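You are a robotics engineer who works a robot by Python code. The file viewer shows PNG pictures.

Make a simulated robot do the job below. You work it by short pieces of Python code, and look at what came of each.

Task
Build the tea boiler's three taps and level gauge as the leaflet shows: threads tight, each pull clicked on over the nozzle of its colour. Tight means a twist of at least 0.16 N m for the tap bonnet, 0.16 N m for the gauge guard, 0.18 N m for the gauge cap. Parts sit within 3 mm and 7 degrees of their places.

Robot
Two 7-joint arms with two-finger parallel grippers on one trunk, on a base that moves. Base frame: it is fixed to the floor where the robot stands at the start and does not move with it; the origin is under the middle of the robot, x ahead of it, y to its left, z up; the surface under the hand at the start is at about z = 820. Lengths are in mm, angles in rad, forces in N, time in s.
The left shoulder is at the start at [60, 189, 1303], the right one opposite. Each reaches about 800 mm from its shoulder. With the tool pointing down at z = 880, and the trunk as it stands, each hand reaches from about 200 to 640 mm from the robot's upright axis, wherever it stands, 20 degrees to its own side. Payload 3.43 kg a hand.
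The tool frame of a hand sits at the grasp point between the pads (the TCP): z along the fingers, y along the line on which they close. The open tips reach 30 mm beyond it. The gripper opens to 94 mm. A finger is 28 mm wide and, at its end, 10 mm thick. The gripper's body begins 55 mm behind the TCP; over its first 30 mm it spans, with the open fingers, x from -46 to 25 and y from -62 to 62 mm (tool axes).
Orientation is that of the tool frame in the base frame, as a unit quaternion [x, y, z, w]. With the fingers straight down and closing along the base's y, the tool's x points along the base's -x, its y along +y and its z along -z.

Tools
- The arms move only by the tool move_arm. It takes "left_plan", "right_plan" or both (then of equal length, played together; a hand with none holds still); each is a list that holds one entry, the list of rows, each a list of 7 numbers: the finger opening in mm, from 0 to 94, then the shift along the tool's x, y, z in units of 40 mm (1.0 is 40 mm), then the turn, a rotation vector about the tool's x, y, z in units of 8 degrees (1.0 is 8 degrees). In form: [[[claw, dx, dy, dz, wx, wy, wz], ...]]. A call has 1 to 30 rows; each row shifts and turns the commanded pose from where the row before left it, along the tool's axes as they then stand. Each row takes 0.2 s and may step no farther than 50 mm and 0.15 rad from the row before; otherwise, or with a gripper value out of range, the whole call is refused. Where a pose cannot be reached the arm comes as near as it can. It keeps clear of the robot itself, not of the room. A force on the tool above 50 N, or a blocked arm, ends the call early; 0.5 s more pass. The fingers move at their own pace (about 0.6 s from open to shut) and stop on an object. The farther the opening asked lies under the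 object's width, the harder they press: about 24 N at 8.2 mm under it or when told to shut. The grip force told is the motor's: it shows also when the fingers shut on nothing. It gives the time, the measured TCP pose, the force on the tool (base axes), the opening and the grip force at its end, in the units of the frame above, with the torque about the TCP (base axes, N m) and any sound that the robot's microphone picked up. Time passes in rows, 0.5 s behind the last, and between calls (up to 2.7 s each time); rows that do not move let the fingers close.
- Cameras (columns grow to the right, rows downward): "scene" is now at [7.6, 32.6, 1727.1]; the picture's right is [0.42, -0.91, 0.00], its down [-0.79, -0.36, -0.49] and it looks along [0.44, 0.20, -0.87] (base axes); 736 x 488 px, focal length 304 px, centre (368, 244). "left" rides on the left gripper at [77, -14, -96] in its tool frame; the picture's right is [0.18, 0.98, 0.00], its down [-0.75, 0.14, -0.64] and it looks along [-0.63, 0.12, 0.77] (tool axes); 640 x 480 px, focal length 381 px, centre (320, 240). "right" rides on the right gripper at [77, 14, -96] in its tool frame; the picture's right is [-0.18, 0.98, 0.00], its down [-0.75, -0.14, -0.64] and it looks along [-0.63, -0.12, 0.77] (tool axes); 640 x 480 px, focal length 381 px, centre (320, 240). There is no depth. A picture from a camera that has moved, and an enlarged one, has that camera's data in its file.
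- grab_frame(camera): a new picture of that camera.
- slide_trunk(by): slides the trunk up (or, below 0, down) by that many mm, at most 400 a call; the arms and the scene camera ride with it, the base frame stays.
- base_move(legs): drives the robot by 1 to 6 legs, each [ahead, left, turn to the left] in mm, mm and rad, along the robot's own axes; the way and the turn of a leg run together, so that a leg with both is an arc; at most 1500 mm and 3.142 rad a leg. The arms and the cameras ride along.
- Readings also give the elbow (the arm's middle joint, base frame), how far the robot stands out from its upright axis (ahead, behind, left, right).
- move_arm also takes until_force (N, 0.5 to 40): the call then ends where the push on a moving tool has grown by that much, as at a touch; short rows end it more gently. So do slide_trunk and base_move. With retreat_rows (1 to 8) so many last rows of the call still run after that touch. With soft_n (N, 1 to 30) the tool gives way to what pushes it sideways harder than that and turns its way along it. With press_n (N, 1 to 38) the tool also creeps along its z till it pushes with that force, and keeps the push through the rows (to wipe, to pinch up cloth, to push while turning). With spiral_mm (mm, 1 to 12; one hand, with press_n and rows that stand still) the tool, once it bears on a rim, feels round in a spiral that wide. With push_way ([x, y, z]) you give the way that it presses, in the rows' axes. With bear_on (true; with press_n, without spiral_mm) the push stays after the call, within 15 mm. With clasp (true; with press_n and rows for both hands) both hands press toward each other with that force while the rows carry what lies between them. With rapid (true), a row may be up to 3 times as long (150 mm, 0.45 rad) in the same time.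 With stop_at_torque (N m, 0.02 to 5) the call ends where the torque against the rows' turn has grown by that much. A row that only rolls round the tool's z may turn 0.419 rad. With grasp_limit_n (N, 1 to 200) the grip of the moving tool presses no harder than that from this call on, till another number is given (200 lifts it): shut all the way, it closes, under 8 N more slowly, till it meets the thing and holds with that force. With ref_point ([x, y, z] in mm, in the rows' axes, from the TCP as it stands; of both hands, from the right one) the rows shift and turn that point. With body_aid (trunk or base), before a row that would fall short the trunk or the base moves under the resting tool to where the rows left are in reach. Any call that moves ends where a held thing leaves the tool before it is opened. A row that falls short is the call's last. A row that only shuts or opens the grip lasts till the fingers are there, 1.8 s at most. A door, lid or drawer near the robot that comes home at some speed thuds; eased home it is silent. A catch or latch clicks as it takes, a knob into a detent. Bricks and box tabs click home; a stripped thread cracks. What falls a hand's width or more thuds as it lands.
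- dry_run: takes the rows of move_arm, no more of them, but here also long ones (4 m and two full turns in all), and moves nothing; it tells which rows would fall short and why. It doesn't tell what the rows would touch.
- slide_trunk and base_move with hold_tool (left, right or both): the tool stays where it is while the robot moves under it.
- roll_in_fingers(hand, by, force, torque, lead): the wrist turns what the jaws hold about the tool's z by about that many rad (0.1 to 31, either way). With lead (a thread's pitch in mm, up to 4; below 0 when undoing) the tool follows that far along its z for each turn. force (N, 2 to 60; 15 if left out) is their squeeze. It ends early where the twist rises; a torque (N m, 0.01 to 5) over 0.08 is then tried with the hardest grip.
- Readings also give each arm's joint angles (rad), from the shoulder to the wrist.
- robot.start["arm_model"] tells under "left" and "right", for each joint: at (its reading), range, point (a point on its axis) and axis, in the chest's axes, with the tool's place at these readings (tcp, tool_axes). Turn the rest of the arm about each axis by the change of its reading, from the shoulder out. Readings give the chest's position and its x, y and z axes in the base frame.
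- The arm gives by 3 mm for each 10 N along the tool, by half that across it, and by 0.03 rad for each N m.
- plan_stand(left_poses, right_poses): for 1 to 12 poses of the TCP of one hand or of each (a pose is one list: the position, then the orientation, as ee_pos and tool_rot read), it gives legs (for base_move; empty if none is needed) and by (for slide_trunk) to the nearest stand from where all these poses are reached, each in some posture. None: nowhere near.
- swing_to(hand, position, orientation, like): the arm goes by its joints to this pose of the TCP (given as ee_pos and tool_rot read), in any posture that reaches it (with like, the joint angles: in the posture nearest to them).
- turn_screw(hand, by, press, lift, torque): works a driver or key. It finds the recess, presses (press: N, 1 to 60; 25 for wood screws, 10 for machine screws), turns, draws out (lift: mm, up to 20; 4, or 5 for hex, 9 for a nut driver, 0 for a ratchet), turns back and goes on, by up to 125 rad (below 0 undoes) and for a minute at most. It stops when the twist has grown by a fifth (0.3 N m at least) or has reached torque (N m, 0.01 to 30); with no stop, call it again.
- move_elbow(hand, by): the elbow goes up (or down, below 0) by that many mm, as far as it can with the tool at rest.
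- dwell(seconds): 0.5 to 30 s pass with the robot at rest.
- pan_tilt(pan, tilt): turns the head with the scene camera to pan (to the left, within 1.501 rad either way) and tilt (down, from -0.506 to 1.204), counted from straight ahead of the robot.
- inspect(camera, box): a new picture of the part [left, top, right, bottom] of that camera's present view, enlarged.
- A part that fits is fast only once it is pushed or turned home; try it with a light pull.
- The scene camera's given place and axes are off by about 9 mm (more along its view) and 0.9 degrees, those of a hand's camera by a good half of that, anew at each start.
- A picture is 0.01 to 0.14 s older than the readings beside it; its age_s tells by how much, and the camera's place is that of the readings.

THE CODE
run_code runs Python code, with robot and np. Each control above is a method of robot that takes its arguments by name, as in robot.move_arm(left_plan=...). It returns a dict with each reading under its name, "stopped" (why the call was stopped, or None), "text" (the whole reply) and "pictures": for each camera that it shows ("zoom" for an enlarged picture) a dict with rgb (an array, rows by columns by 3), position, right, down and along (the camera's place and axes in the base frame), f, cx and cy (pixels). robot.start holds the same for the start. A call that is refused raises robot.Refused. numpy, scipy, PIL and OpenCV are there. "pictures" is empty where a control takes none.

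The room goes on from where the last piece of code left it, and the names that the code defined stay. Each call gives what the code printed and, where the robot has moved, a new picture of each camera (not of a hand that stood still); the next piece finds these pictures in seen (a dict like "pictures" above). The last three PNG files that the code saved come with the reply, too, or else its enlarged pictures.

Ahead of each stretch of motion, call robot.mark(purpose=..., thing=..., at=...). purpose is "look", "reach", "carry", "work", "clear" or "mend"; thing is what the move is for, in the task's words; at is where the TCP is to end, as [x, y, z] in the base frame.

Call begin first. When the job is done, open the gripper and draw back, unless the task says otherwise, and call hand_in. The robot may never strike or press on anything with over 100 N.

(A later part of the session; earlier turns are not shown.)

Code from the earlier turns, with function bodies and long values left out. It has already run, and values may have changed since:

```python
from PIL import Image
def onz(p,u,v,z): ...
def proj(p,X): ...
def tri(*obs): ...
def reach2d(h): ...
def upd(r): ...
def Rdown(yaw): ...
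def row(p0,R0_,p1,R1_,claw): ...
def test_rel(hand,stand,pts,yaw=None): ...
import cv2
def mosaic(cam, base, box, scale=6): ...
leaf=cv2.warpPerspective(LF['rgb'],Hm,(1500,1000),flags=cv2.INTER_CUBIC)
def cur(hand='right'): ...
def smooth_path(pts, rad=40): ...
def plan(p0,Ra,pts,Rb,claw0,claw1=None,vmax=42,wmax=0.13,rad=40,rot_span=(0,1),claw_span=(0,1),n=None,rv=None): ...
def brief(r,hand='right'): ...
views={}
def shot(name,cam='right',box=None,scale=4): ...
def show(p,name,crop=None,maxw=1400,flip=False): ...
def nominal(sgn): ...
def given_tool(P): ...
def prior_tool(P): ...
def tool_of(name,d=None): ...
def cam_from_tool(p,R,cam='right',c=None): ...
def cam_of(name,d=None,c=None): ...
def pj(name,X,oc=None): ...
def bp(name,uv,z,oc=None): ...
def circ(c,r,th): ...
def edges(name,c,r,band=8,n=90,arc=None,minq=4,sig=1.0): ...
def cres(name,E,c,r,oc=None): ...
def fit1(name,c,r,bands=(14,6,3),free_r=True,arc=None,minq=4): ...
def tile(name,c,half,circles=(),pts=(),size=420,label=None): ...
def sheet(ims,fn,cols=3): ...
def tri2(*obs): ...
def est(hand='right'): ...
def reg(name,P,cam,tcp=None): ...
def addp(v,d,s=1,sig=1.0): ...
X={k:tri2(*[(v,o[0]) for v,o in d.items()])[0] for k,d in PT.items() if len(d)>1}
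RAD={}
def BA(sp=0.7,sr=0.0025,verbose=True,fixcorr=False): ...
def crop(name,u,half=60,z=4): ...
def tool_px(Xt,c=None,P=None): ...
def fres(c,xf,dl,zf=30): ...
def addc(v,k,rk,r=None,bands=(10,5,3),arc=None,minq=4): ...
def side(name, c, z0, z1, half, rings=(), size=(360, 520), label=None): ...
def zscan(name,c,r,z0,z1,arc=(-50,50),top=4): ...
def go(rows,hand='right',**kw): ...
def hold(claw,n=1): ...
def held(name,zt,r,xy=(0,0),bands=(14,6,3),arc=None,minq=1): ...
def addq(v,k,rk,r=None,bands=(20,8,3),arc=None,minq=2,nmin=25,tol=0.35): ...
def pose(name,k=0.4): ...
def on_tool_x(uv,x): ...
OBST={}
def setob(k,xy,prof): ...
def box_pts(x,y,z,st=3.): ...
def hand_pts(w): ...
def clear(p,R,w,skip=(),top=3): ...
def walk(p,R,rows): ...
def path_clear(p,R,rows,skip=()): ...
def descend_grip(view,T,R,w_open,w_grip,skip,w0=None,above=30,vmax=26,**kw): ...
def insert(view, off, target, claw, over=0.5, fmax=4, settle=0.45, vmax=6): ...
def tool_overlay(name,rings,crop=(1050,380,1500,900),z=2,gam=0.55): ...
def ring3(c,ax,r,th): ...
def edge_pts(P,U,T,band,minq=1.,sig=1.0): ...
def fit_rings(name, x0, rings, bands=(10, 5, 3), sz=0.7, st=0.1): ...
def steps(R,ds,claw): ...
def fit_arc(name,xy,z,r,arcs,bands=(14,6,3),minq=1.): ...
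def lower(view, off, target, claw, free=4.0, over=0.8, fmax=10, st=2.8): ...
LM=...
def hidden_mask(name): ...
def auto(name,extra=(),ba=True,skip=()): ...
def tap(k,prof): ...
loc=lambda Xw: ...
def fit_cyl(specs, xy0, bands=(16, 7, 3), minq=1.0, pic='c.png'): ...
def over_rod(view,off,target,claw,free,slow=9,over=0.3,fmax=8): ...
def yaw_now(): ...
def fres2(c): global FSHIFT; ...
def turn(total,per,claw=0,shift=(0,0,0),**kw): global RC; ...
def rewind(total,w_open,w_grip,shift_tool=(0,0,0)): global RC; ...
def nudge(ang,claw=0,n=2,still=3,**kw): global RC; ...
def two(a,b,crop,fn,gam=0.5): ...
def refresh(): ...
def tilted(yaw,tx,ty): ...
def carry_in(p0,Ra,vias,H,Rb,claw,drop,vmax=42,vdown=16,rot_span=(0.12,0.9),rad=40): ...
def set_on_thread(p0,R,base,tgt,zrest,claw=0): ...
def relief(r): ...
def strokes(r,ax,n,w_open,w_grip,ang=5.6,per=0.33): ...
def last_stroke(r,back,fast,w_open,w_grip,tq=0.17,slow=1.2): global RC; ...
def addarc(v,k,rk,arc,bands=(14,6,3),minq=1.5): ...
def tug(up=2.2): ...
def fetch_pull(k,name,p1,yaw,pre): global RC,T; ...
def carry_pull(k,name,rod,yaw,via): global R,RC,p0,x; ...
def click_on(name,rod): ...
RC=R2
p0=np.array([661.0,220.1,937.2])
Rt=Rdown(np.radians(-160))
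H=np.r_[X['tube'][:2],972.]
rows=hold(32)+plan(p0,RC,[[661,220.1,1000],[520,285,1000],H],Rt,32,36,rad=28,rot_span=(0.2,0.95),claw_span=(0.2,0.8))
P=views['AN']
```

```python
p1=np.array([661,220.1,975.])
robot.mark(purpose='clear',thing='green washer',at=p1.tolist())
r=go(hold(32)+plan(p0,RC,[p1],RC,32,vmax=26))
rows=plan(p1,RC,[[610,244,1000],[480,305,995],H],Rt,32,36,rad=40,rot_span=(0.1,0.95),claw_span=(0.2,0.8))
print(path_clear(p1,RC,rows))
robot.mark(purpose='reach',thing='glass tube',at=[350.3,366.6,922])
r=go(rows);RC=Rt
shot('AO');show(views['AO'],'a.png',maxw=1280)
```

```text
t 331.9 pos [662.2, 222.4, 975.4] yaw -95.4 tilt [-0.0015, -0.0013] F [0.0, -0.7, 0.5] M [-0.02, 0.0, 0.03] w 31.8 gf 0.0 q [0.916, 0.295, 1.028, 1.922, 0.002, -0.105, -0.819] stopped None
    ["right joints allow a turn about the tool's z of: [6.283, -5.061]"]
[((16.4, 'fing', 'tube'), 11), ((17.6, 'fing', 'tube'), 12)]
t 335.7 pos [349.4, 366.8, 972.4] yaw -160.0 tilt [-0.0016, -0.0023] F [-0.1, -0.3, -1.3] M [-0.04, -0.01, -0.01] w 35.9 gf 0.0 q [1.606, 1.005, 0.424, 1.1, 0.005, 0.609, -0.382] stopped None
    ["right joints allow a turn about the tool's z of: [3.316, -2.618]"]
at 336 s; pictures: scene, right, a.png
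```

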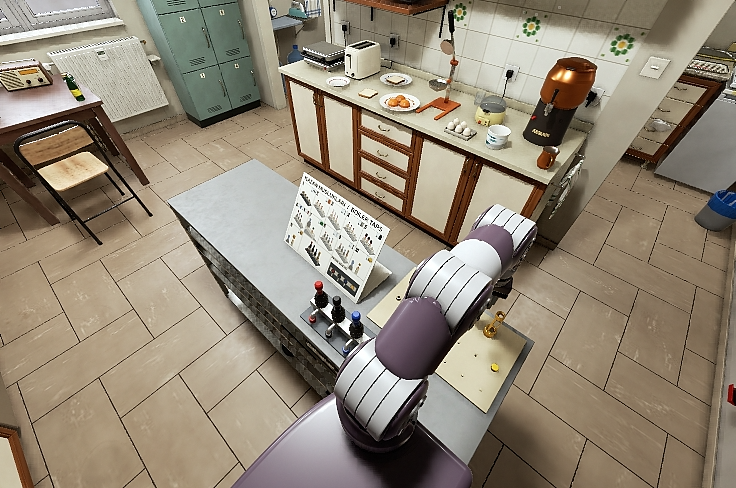

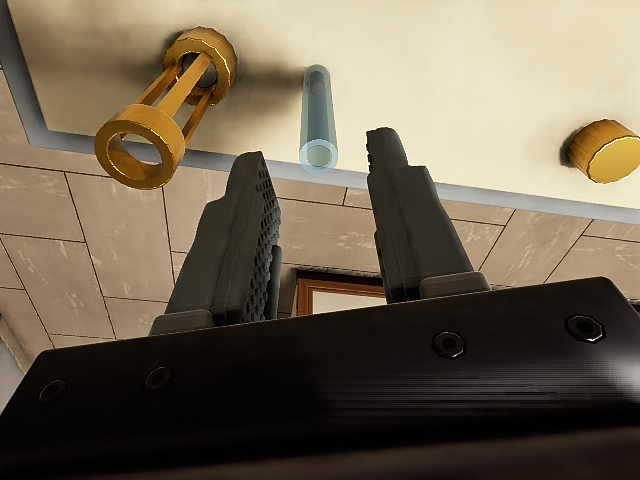

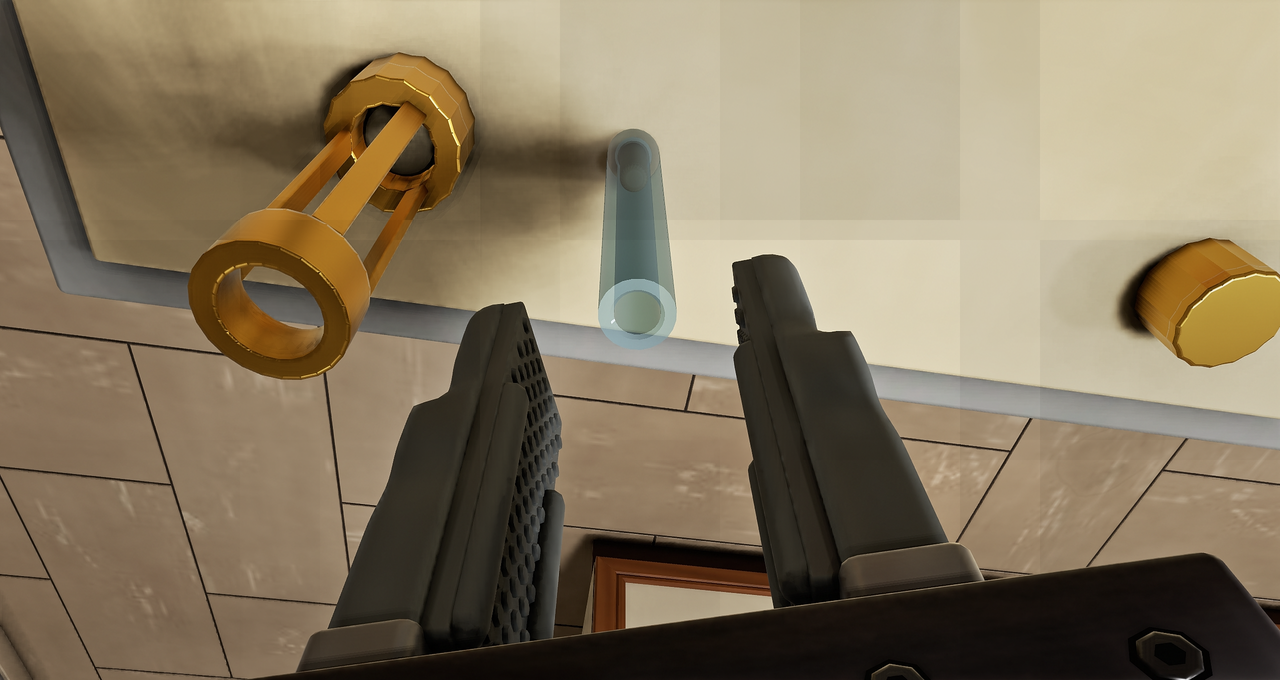

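```python
print(LM, {k:round(v,2) for k,v in RAD.items()})
ims=auto('AO')
print(X['tube'],tool_of('AO')[0])
c,rr,E,rms=fit1('AO',X['guard'],13.5,(24,10,4),minq=1.5);print('guard outer',c,rr,len(E),rms)
ims.append(tile('AO',X['guard'],25,[(c,rr)],E,size=420))
c2,rr2,E2,rms2=fit1('AO',c,9.2,(14,6,3),minq=1.5);print('guard inner',c2,rr2,len(E2),rms2)
ims.append(tile('AO',X['guard'],25,[(c2,rr2)],E2,size=420))
show(views['AO'],'b.png',crop=(340,60,1420,800))
sheet([cv2.resize(i,(420,420)) for i in ims],'a.png',cols=4)
```

```text
{'tube': 'tube_o'} {'sock_o': np.float64(16.89), 'sock_i': np.float64(12.41), 'cup_o': np.float64(10.93), 'green_o': np.float64(10.43), 'spr_o': np.float64(7.12), 'bon_i': np.float64(4.71), 'tube_o': np.float64(7.95), 'pull_t': np.float64(7.96), 'col_o': np.float64(8.64), 'rod_o': np.float64(3.96), 'seam_o': np.float64(14.95), 'hold_o': np.float64(8.55), 'boss_t': np.float64(12.41)}
AO tube tube_o d=[-1.33  0.37] r=7.94 n=84 
chi2 724.3 n 12926 corr [-4.7  -2.21  2.79] [-12.06  -4.32   5.63] sd [0.14 0.13 0.12] [0.45 0.59 0.59]
[350.21 366.6  926.88] [350.75 366.22 972.65]
guard outer [349.92 431.66 944.58] 13.453542387623521 82 0.037572348110947305
guard inner [349.92 431.66 944.58] 8.971517528131812 64 0.025923082301583467
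at 336 s; pictures: b.png, a.png
```

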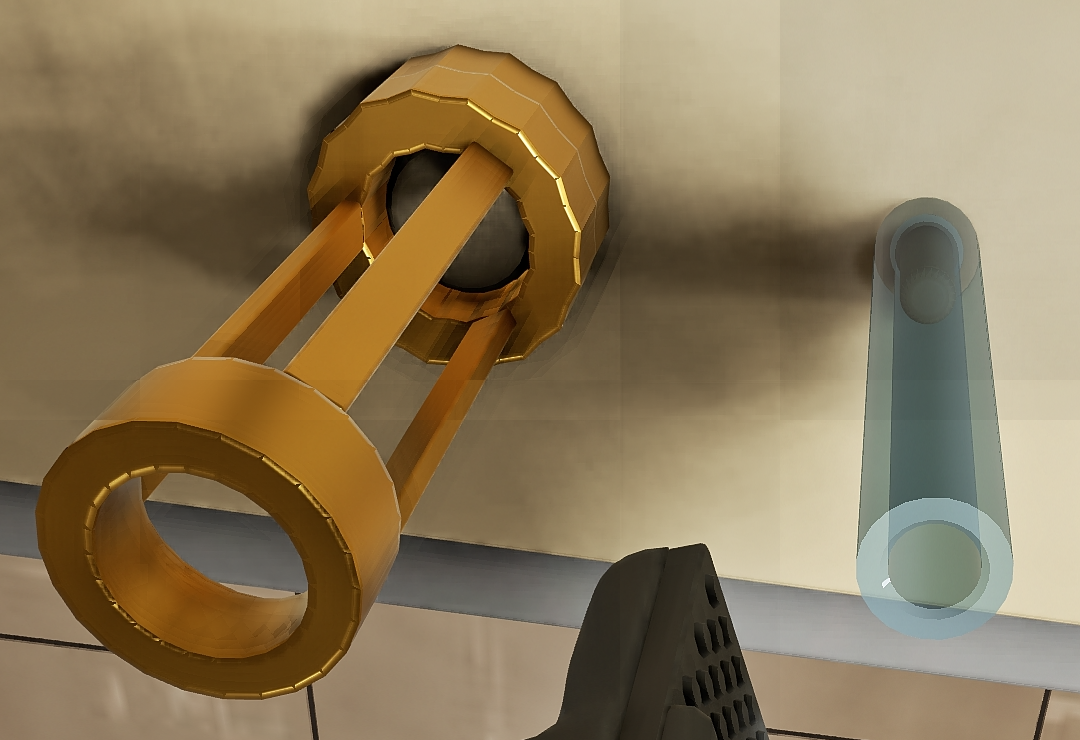

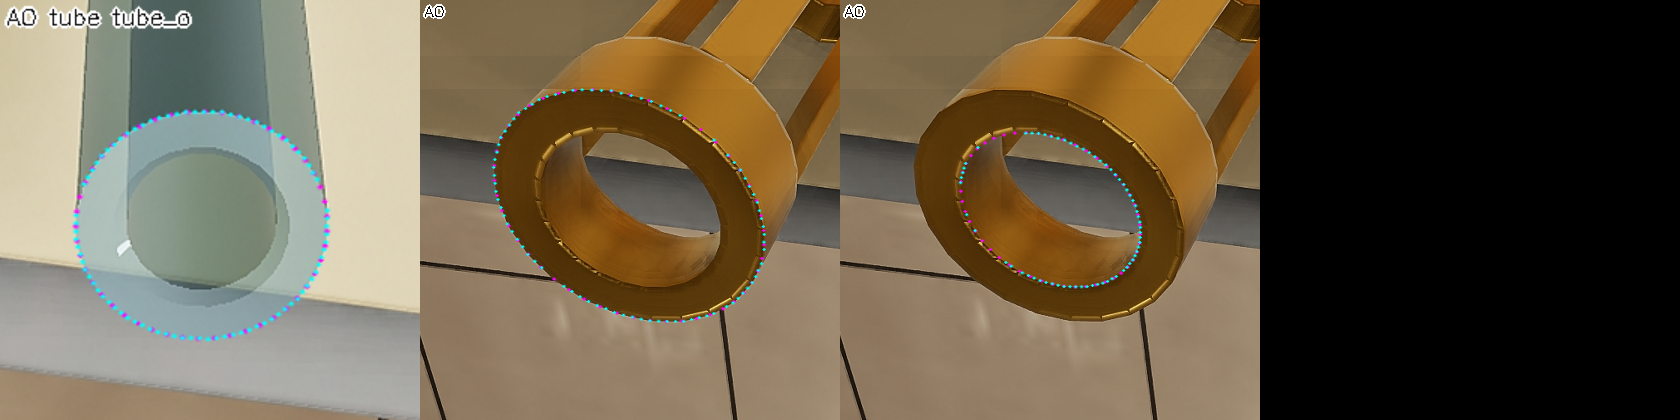

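```python
X['guard']=np.array([349.92,431.66,944.58])
addq('AO','guard','guard_o',13.45,bands=(10,5,3),minq=1.5);BA();print(X['guard'],RAD['guard_o'])
g=X['guard']
print('ring',zscan('AO',g,13.5,920,950,top=5))
print('nut',zscan('AO',g,17.5,820,865,top=6))
ims=[side('AO',g,815,955,35,rings=[(g[2],13.5),(g[2]-12,13.5),(849,17.5),(827.2,17.5)],size=(500,1000)),side('C',g,815,905,35,rings=[(849,17.5),(827.2,17.5)],size=(500,1000)),side('AO',X['tube'],815,955,35,rings=[(926.9,8),(827.2,8),(827.2,5)],size=(500,1000))]
Image.fromarray(np.hstack(ims)).save('a.png')
c=X['cap'];print(pj('AO',c[None]))
Image.fromarray(np.hstack([side(v,c,815,875,30,rings=[(c[2],17.5),(827.2,17.5)],size=(460,460)) for v in ['AO','AE','D']])).save('b.png')
```

```text
AO guard guard_o d=[-0. -0.] r=13.45 n=84 
chi2 727.0 n 13010 corr [-4.7  -2.21  2.79] [-12.05  -4.33   5.63] sd [0.14 0.13 0.12] [0.45 0.58 0.59]
[350.   431.63 944.68] 13.44379076309144
ring [(930.8, 22.8), (931.4, 11.3), (944.8, 21.7), (945.2, 11.9), (945.8, 15.0)]
nut [(826.1, 6.1), (827.1, 9.2), (839.6, 5.0), (853.1, 11.0), (853.9, 12.6), (855.1, 11.8)]
[[2468.34  638.25]]
at 336 s; pictures: a.png, b.png
```

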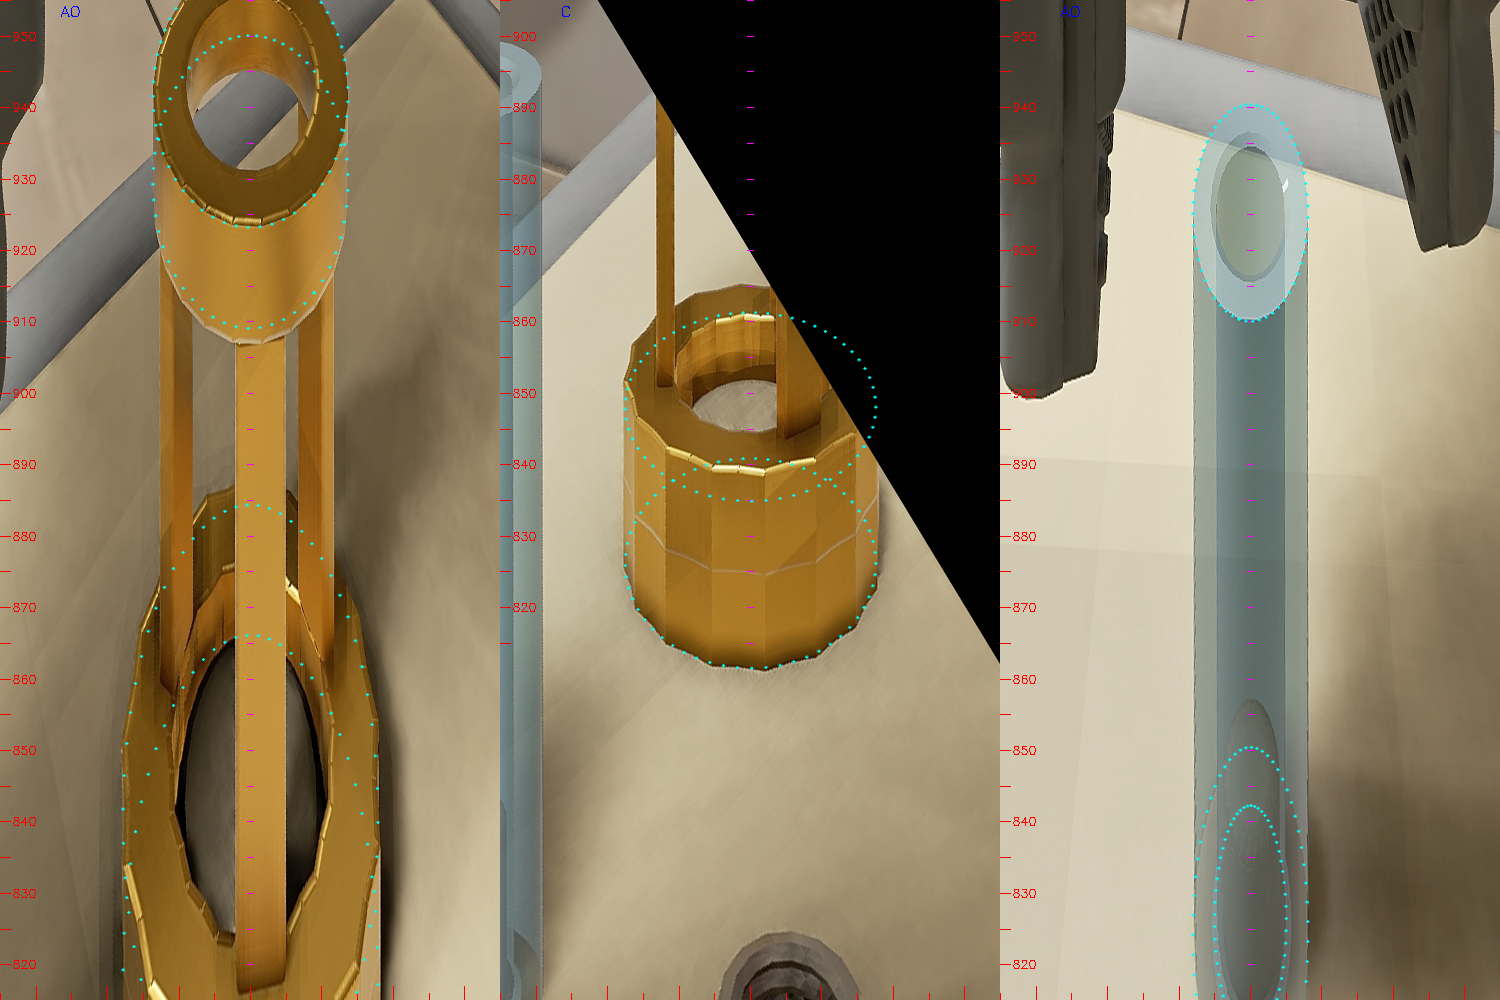

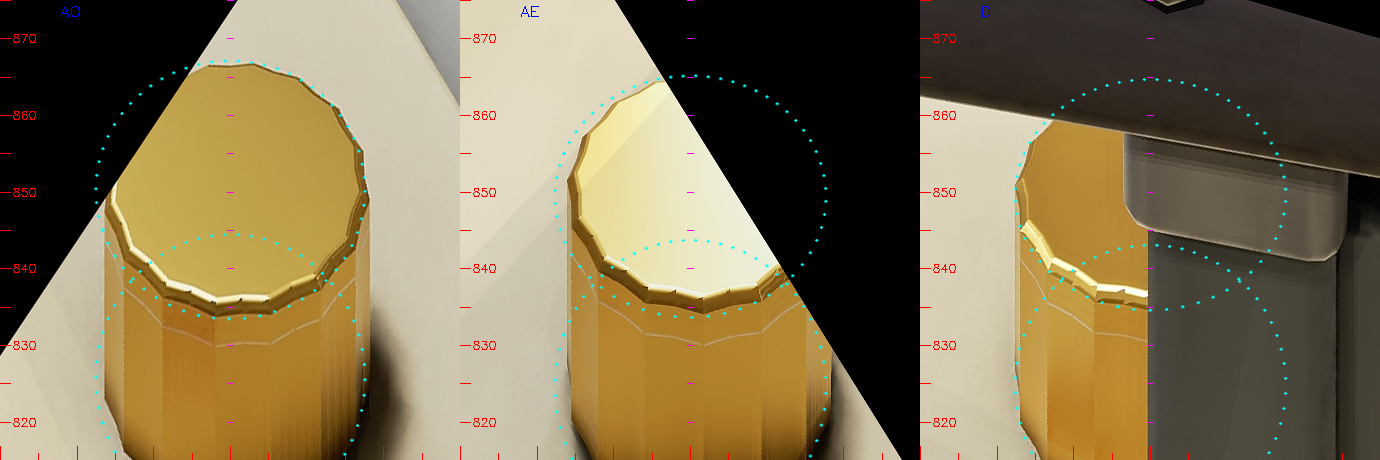

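```python
setob('guard',X['guard'],[(18,854),(13.5,945)])
T=np.r_[X['tube'][:2],922.]
robot.mark(purpose='reach',thing='glass tube',at=T.tolist())
r=descend_grip('AO',T,RC,32,12,('tube',),w0=36)
shot('AP');show(views['AP'],'a.png',maxw=1280)
```

```text
clearance [((8.8, 'fing', 'guard'), 1), ((13.9, 'fing', 'guard'), 0)]
t 337.4 pos [349.2, 366.0, 922.2] yaw -160.0 tilt [0.0, 0.0] F [0.1, -0.2, 0.3] M [0.01, 0.01, -0.02] w 14.6 gf 6.6 q [1.604, 1.159, 0.408, 0.993, 0.002, 0.578, -0.379] stopped None
    ["right joints allow a turn about the tool's z of: [3.316, -2.618]"]
at 337 s; pictures: scene, right, a.png
```

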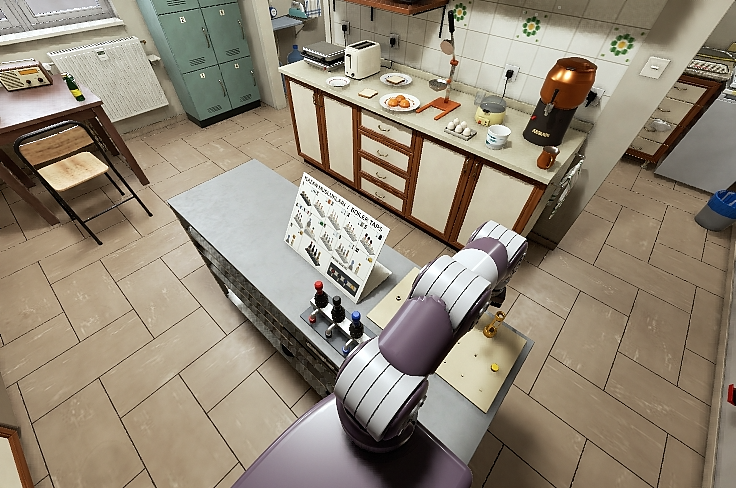

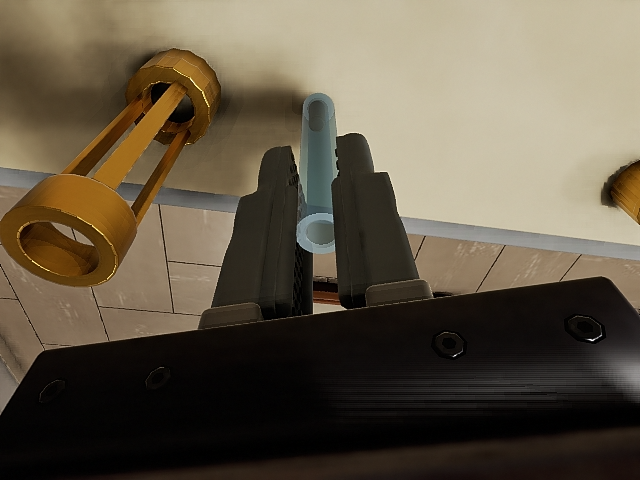

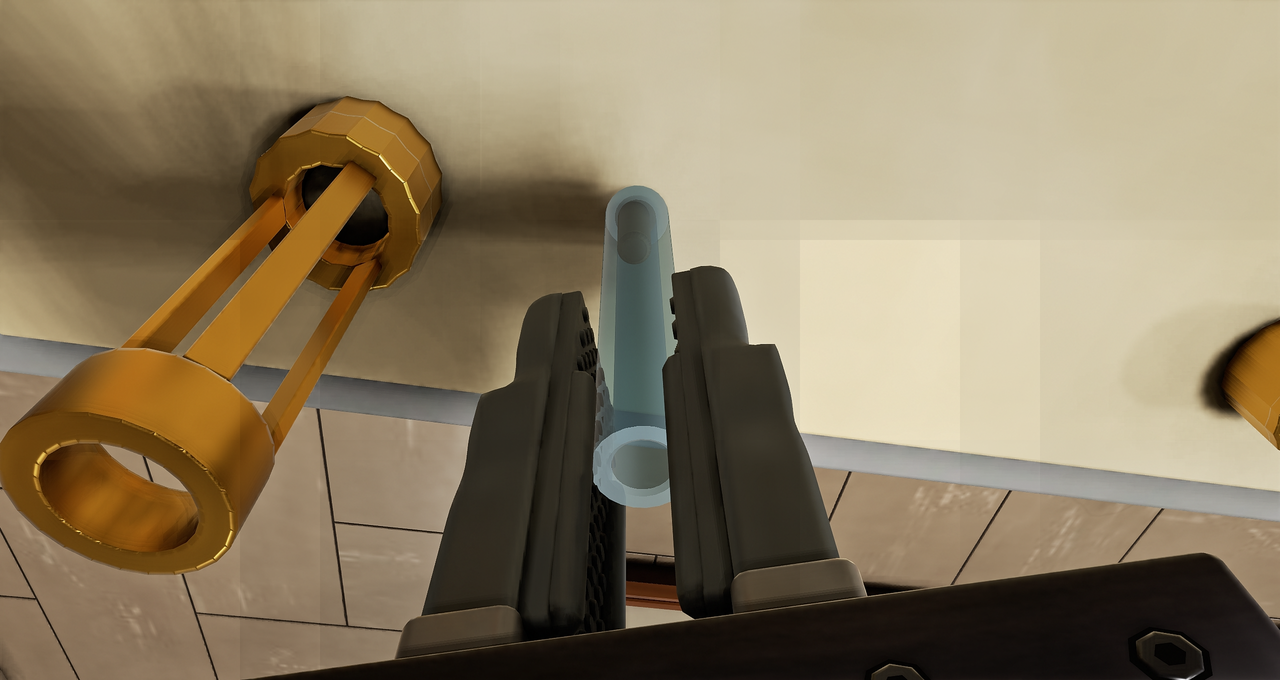

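```python
LM.pop('tube',None);LM['guard']='guard_o'
ims=[addq('AP','guard','guard_o',bands=(14,6,3),minq=1.5)];BA();print(X['guard'],RAD['guard_o'])
p0,R=tool_of('AP');print(p0,loc(X['tube']),loc([*X['tube'][:2],827.1]))
xt,im=fit_rings('AP',[*loc(X['tube']),0,0],[(0,7.95,[(-50,50),(130,230)]),(0,5,[(-60,60),(120,240)]),(99.8,7.95,[(-85,85)])],sz=0.5)
ax=np.array([xt[3],xt[4],1]);tb=xt[:3]+99.8*ax;print('bottom',tb)
Image.fromarray(im).save('a.png')
```

```text
AP guard guard_o d=[-0.99  0.88] r=13.54 n=64 
chi2 730.9 n 13080 corr [-4.68 -2.2   2.79] [-12.03  -4.36   5.66] sd [0.14 0.13 0.12] [0.45 0.58 0.58]
[350.06 431.61 944.91] 13.424267266798838
[349.69 365.75 922.76] [ 0.75 -0.68 -4.13] [ 0.83 -0.74 95.66]
top [-2.43 -0.53  0.26] lean deg [0.84 0.15] n 163 med res 0.51
bottom [ -0.97  -0.27 100.06]
at 337 s; pictures: a.png
```

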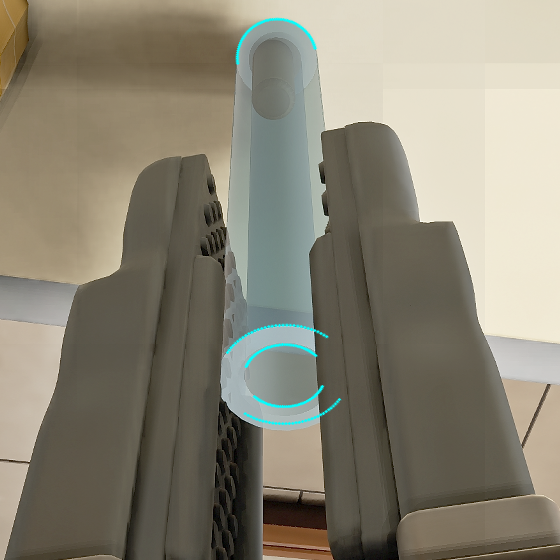

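```python
TR=[(0,7.95,[(-60,25),(160,250)]),(0,5,[(-80,40),(150,260)]),(99.8,7.95,[(-80,80)])]
xt,im=fit_rings('AP',[0.75,-0.3,-4.13,0,0],TR,bands=(8,4,3),sz=0.3)
ax=np.array([xt[3],xt[4],1]);tb=xt[:3]+99.8*ax;print('bottom',tb)
im2=tool_overlay('AP',[([0.75,-0.68,-4.13],7.95),([0.83,-0.74,95.66],7.95)],crop=(1050,330,1500,1050),z=1.2)
Image.fromarray(im).save('a.png');Image.fromarray(im2).save('b.png')
```

```text
top [ 1.04  0.14 -4.75] lean deg [-0.23 -0.06] n 158 med res 0.54
bottom [ 0.63  0.04 95.05]
at 337 s; pictures: a.png, b.png
```

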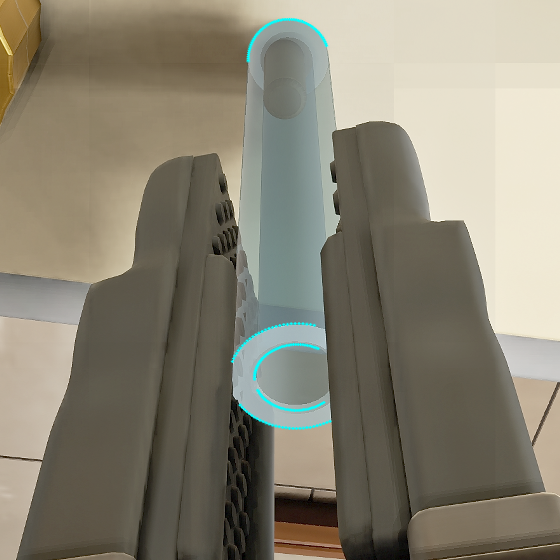

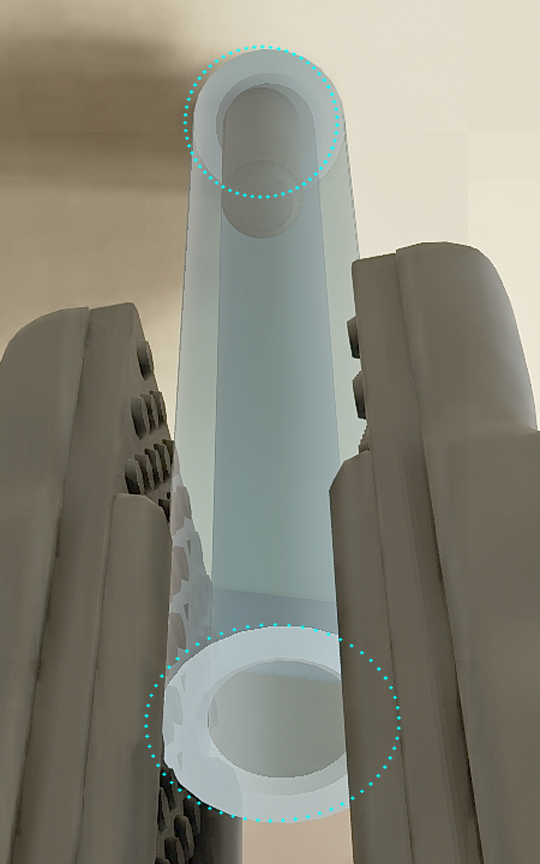

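```python
OBST.pop('tube',None)
Rg=Rdown(np.radians(-100))
H=np.r_[X['gb'][:2],937.]-Rg.apply(tb)
p1=p0+[0,0,27]
rows=steps(RC,[[0,0,4],[0,0,9],[0,0,14]],12)+carry_in(p1,RC,[p1+[0,0,50],[500,295,1052]],H,Rg,12,drop=16,vdown=10,rot_span=(0.15,0.9))
W=walk(p0,RC,rows);print(len(rows),path_clear(p0,RC,rows))
for q,S,w in W: print(np.round(q+S.apply(tb),1))
print(robot.dry_run(right_plan=[rows])['text'])
```

```text
18 [((19.2, 'fing', 'guard'), 0), ((19.4, 'fing', 'guard'), 1)]
[350.3 365.9 831.7]
[350.3 365.9 840.7]
[350.3 365.9 854.7]
[350.3 365.9 863.6]
[354.7 363.9 889.6]
[377.5 353.2 913.6]
[408.  338.9 924.8]
[438.6 324.5 935.4]
[469.3 310.1 946.1]
[500.6 295.3 953.7]
[532.6 280.2 956.1]
[564.7 265.  955.4]
[596.7 249.7 954.6]
[628.8 234.5 953.8]
[652.9 223.  953.2]
[660.9 219.2 953. ]
[660.9 219.2 945. ]
[660.9 219.2 937. ]
every row is in reach
at 337 s; pictures: scene
```

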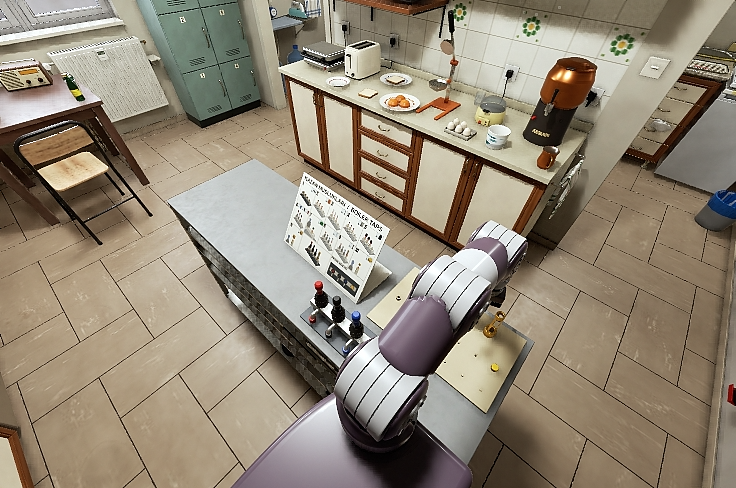

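```python
p1=p0+[0,0,11]
rows=steps(RC,[[0,0,4],[0,0,7]],12)+carry_in(p1,RC,[p1+[0,0,70],[500,295,1052]],H,Rg,12,drop=16,vdown=10,rot_span=(0.18,0.9))
print([np.round(q+S.apply(tb),1).tolist() for q,S,w in walk(p0,RC,rows)[:7]])
robot.mark(purpose='carry',thing='glass tube',at=(H-[0,0,24]).tolist())
r=go(rows);RC=Rg
shot('AQ');show(views['AQ'],'a.png',maxw=1280)
```

```text
[[350.3, 365.9, 831.7], [350.3, 365.9, 838.7], [350.3, 365.9, 847.3], [350.5, 365.8, 872.9], [361.0, 360.9, 904.2], [387.6, 348.4, 920.7], [417.2, 334.5, 930.2]]
t 342.2 pos [661.8, 220.0, 1029.4] yaw -100.1 tilt [0.0, 0.0] F [-0.1, 0.1, -0.9] M [-0.01, 0.0, 0.03] w 14.6 gf 6.3 q [0.915, 0.119, 0.941, 2.054, -0.007, 0.03, -0.724] stopped None
    ["right joints allow a turn about the tool's z of: [6.283, -5.061]"]
at 342 s; pictures: scene, right, a.png
```

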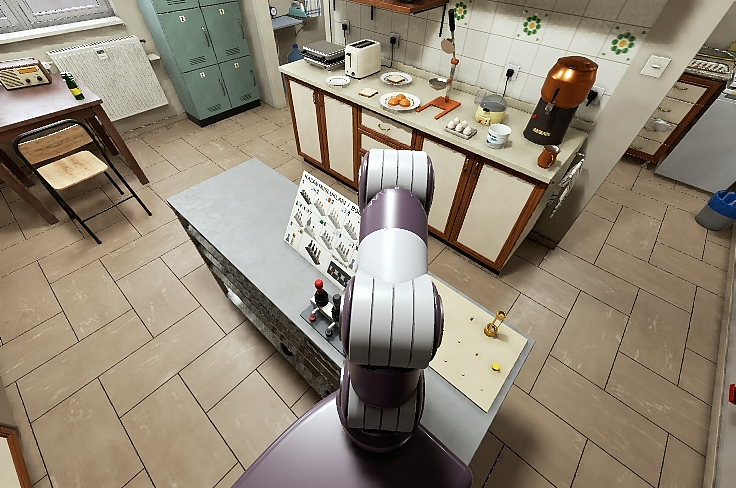

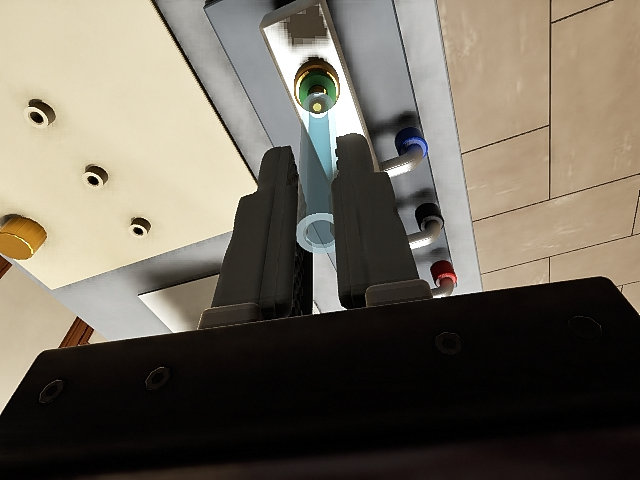

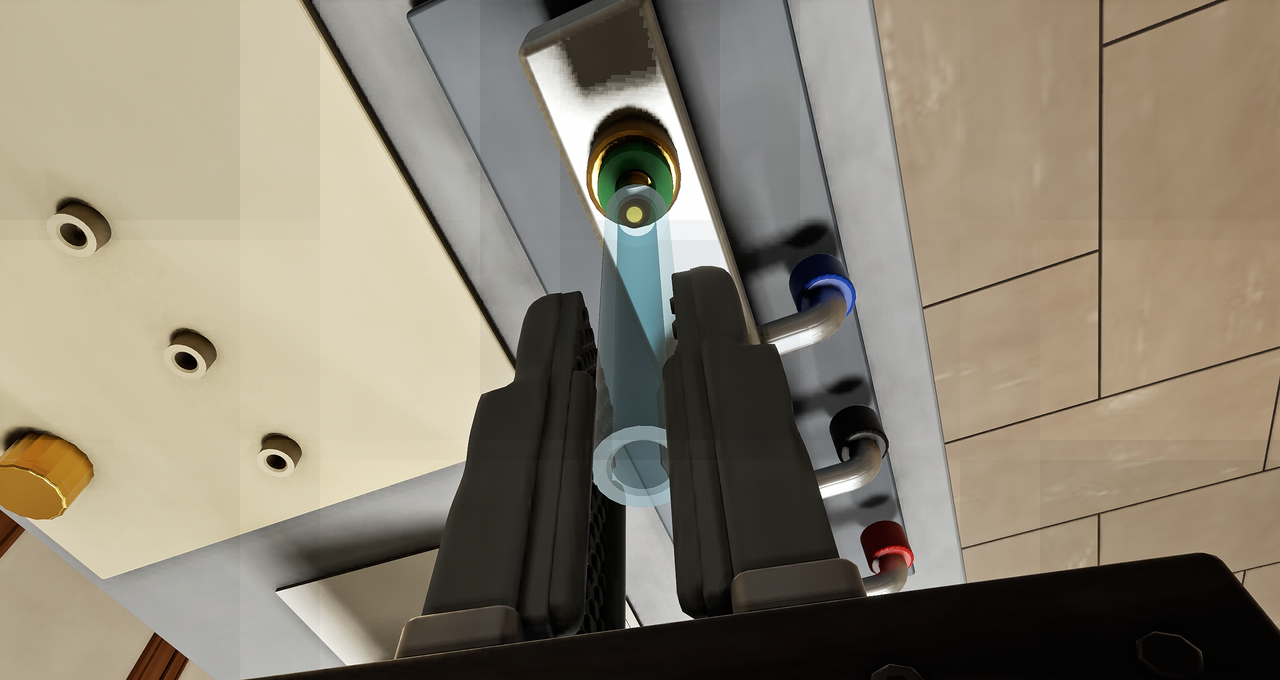

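```python
ims=[addq('AQ',k,'hold_o',bands=(14,6,3),minq=1.5) for k in ['hold1','hold2','hold3']];BA()
p0,R=tool_of('AQ');print('tool',p0)
xt2,im=fit_rings('AQ',xt,TR,bands=(6,4,3),sz=0.3)
tb2=xt2[:3]+99.8*np.array([xt2[3],xt2[4],1]);print('bottom',tb2,'world',p0+R.apply(tb2),'gb',X['gb'])
g=X['gb']
c,i2=fit_cyl([('AQ','arc',13.4,893,-70,70)],g,bands=(8,4,3))
cw,i3=fit_cyl([('AQ','arc',RAD['green_o'],905.2,-70,70)],g,bands=(6,4,3))
rings=[(loc([g[0],g[1],930]),2.2),(loc([g[0],g[1],905]),10.43),(loc([g[0],g[1],913]),10.43),(loc([g[0],g[1],893]),13.4),(tb2,7.95),(tb2,5)]
o=tool_overlay('AQ',rings,crop=(1140,210,1400,510),z=3,gam=0.7)
o2=tool_overlay('AQ',[],crop=(1140,210,1400,510),z=3,gam=0.7)
Image.fromarray(np.hstack([o,o2])).save('a.png');sheet([cv2.resize(i,(400,400)) for i in ims+i2+i3+[im]],'b.png',cols=3)
```

```text
AQ hold1 hold_o d=[0.18 0.56] r=8.56 n=88 
AQ hold2 hold_o d=[0.07 0.44] r=8.56 n=90 
AQ hold3 hold_o d=[ 2.33 -0.25] r=6.28 n=41 DROPPED
chi2 733.9 n 13264 corr [-4.68 -2.21  2.78] [-12.04  -4.35   5.58] sd [0.14 0.13 0.12] [0.45 0.57 0.58]
tool [ 661.78  219.36 1029.78]
top [ 1.14  0.18 -4.82] lean deg [-0.1  -0.11] n 159 med res 0.61
bottom [ 0.96 -0.01 94.98] world [661.89 220.45 934.8 ] gb [660.89 219.22 904.97]
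cyl [660.95 218.9 ] n 20 med 1.12
cyl [661.3  219.42] n 17 med 0.31
at 342 s; pictures: a.png, b.png
```

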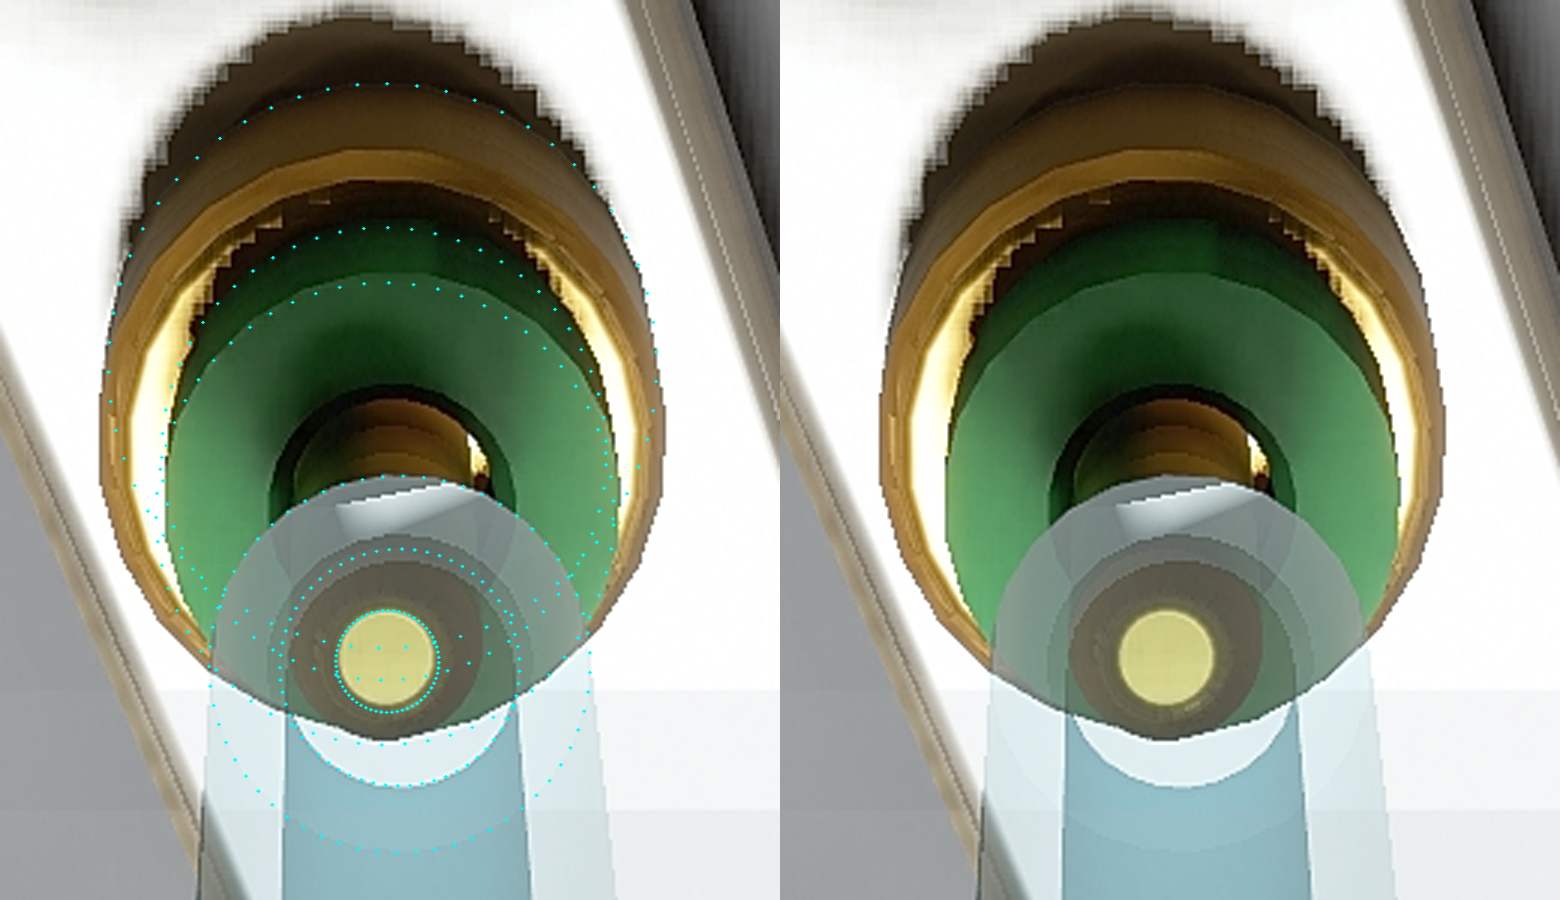

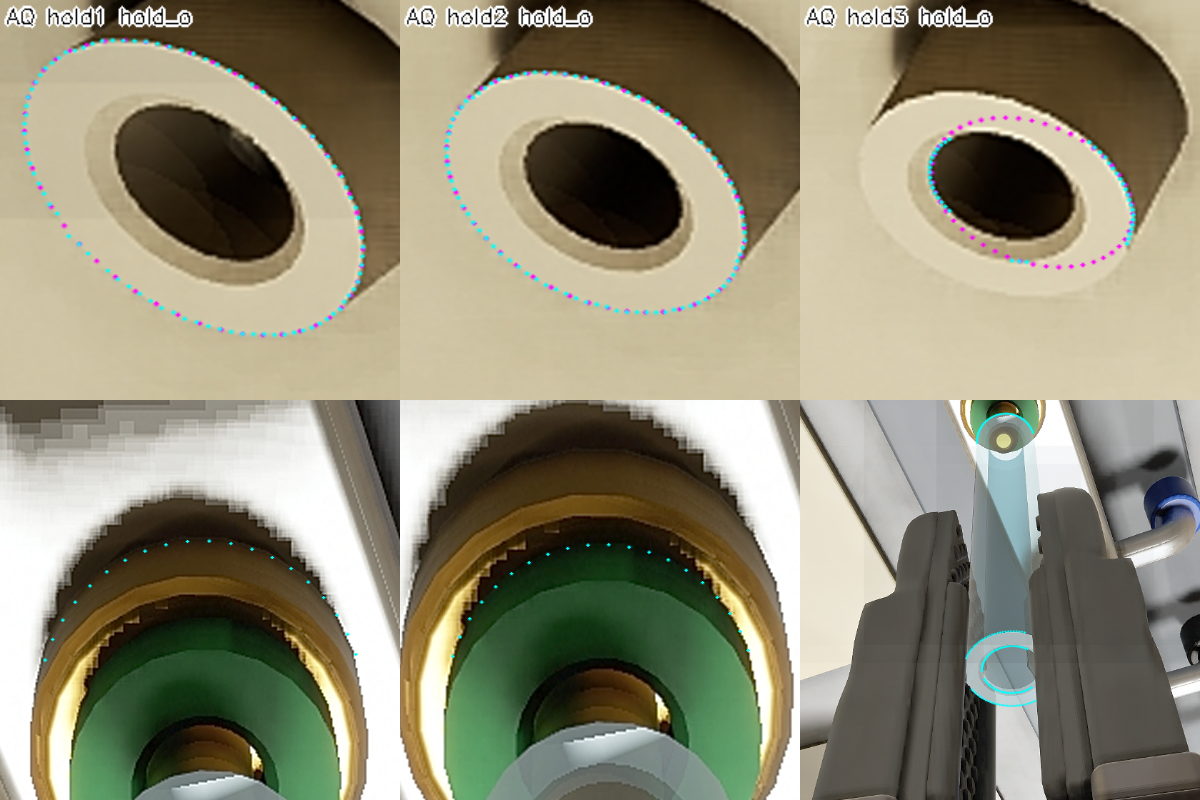

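```python
robot.mark(purpose='carry',thing='glass tube',at=[660.9,218.3,1008])
r,T=over_rod('AQ',tb2,[660.85,219.25,913],12,free=2.,slow=8,over=0.6,fmax=4)
shot('AR');show(views['AR'],'a.png',crop=(900,150,1700,1100))
```

```text
t 344.8 pos [659.9, 218.9, 1008.2] yaw -100.1 tilt [-0.0013, 0.0015] F [1.0, 0.0, 2.0] M [-0.05, -0.04, 0.0] w 14.6 gf 6.2 q [0.916, 0.194, 0.979, 1.99, -0.016, -0.019, -0.717] stopped stopped in row 9 (right hand): the force on the tool changed by as much as was asked; the commanded pose now lies on the row's line, as far along as the tool got
    ["right joints allow a turn about the tool's z of: [6.283, -5.061]", "stopped in row 9 (right hand): the force on the tool changed by as much as was asked; the commanded pose now lies on the row's line, as far along as the tool got"]
shift [ -1.04  -1.2  -22.4 ] aim [ 660.74  218.15 1007.38] short by 0.8
at 345 s; pictures: scene, right, a.png
```

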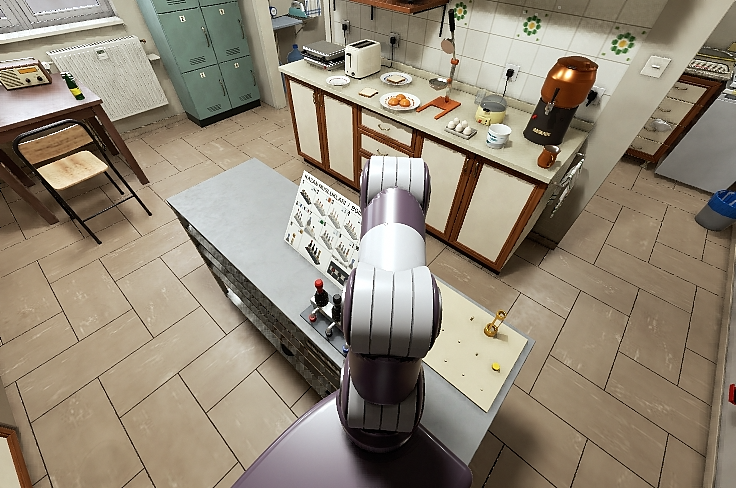

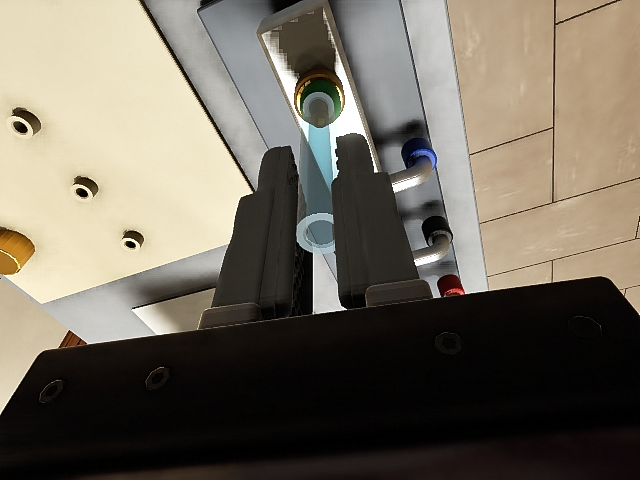

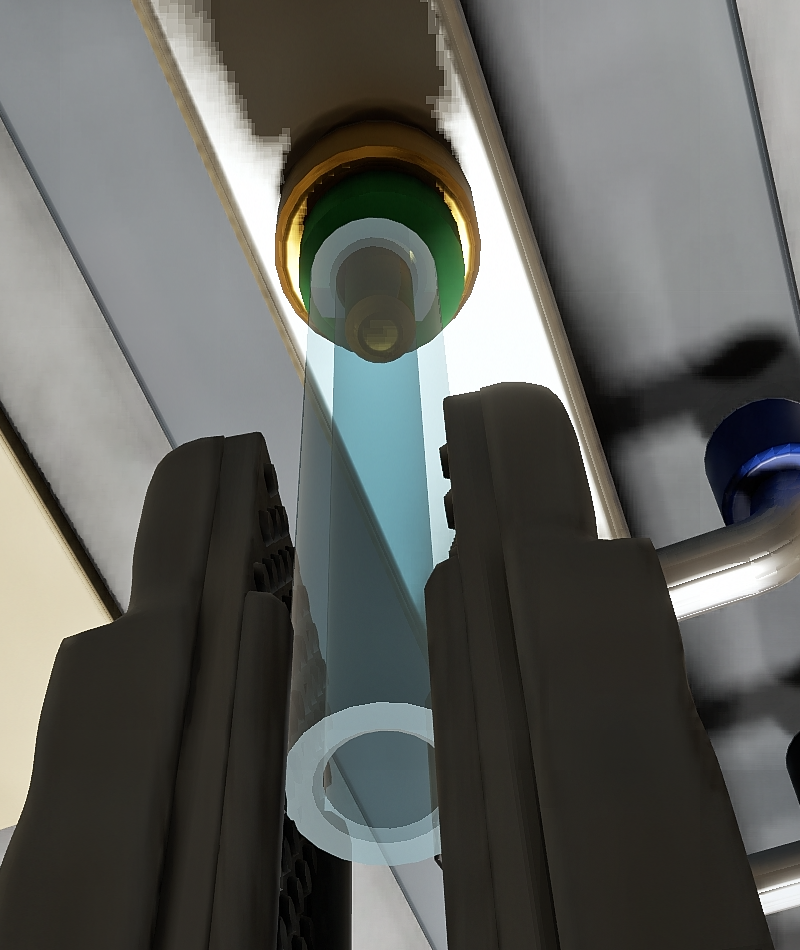

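```python
ims=[addq('AR',k,'hold_o',bands=(10,5,3),minq=1.5) for k in ['hold1','hold2','hold3']]
ims.append(addq('AR','gb','boss_t',bands=(6,4,3),minq=1.5));BA()
p0,R=tool_of('AR');print('tool',p0)
xt2,im=fit_rings('AR',xt,TR,bands=(6,4,3),sz=0.3)
tb2=xt2[:3]+99.8*np.array([xt2[3],xt2[4],1]);print('bottom',tb2,'world',p0+R.apply(tb2),'top',p0+R.apply(xt2[:3]),'gb',X['gb'])
g=X['gb']
rings=[(loc([g[0],g[1],930]),2.2),(loc([g[0],g[1],928]),4.1),(loc([g[0],g[1],905]),12.4),(tb2,7.95),(tb2,5)]
o=tool_overlay('AR',rings,crop=(1140,250,1400,550),z=3,gam=0.7)
o2=tool_overlay('AR',[],crop=(1140,250,1400,550),z=3,gam=0.7)
Image.fromarray(np.hstack([o,o2])).save('a.png')
```

```text
AR hold1 hold_o d=[-0.27  0.2 ] r=8.55 n=90 
AR hold2 hold_o d=[-0.28  0.21] r=8.54 n=90 
AR hold3 hold_o d=[-0.28  0.28] r=8.54 n=90 
AR gb boss_t d=[ 0.09 -0.3 ] r=12.46 n=42 
chi2 746.4 n 13582 corr [-4.68 -2.22  2.8 ] [-12.06  -4.38   5.58] sd [0.14 0.13 0.12] [0.44 0.57 0.57]
tool [ 659.21  218.6  1008.25]
top [ 1.11  0.15 -4.85] lean deg [-0.02 -0.04] n 161 med res 0.54
bottom [ 1.08  0.08 94.95] world [659.7  219.71 913.3 ] top [ 659.54  219.66 1013.1 ] gb [660.91 219.22 905.  ]
at 345 s; pictures: a.png
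```

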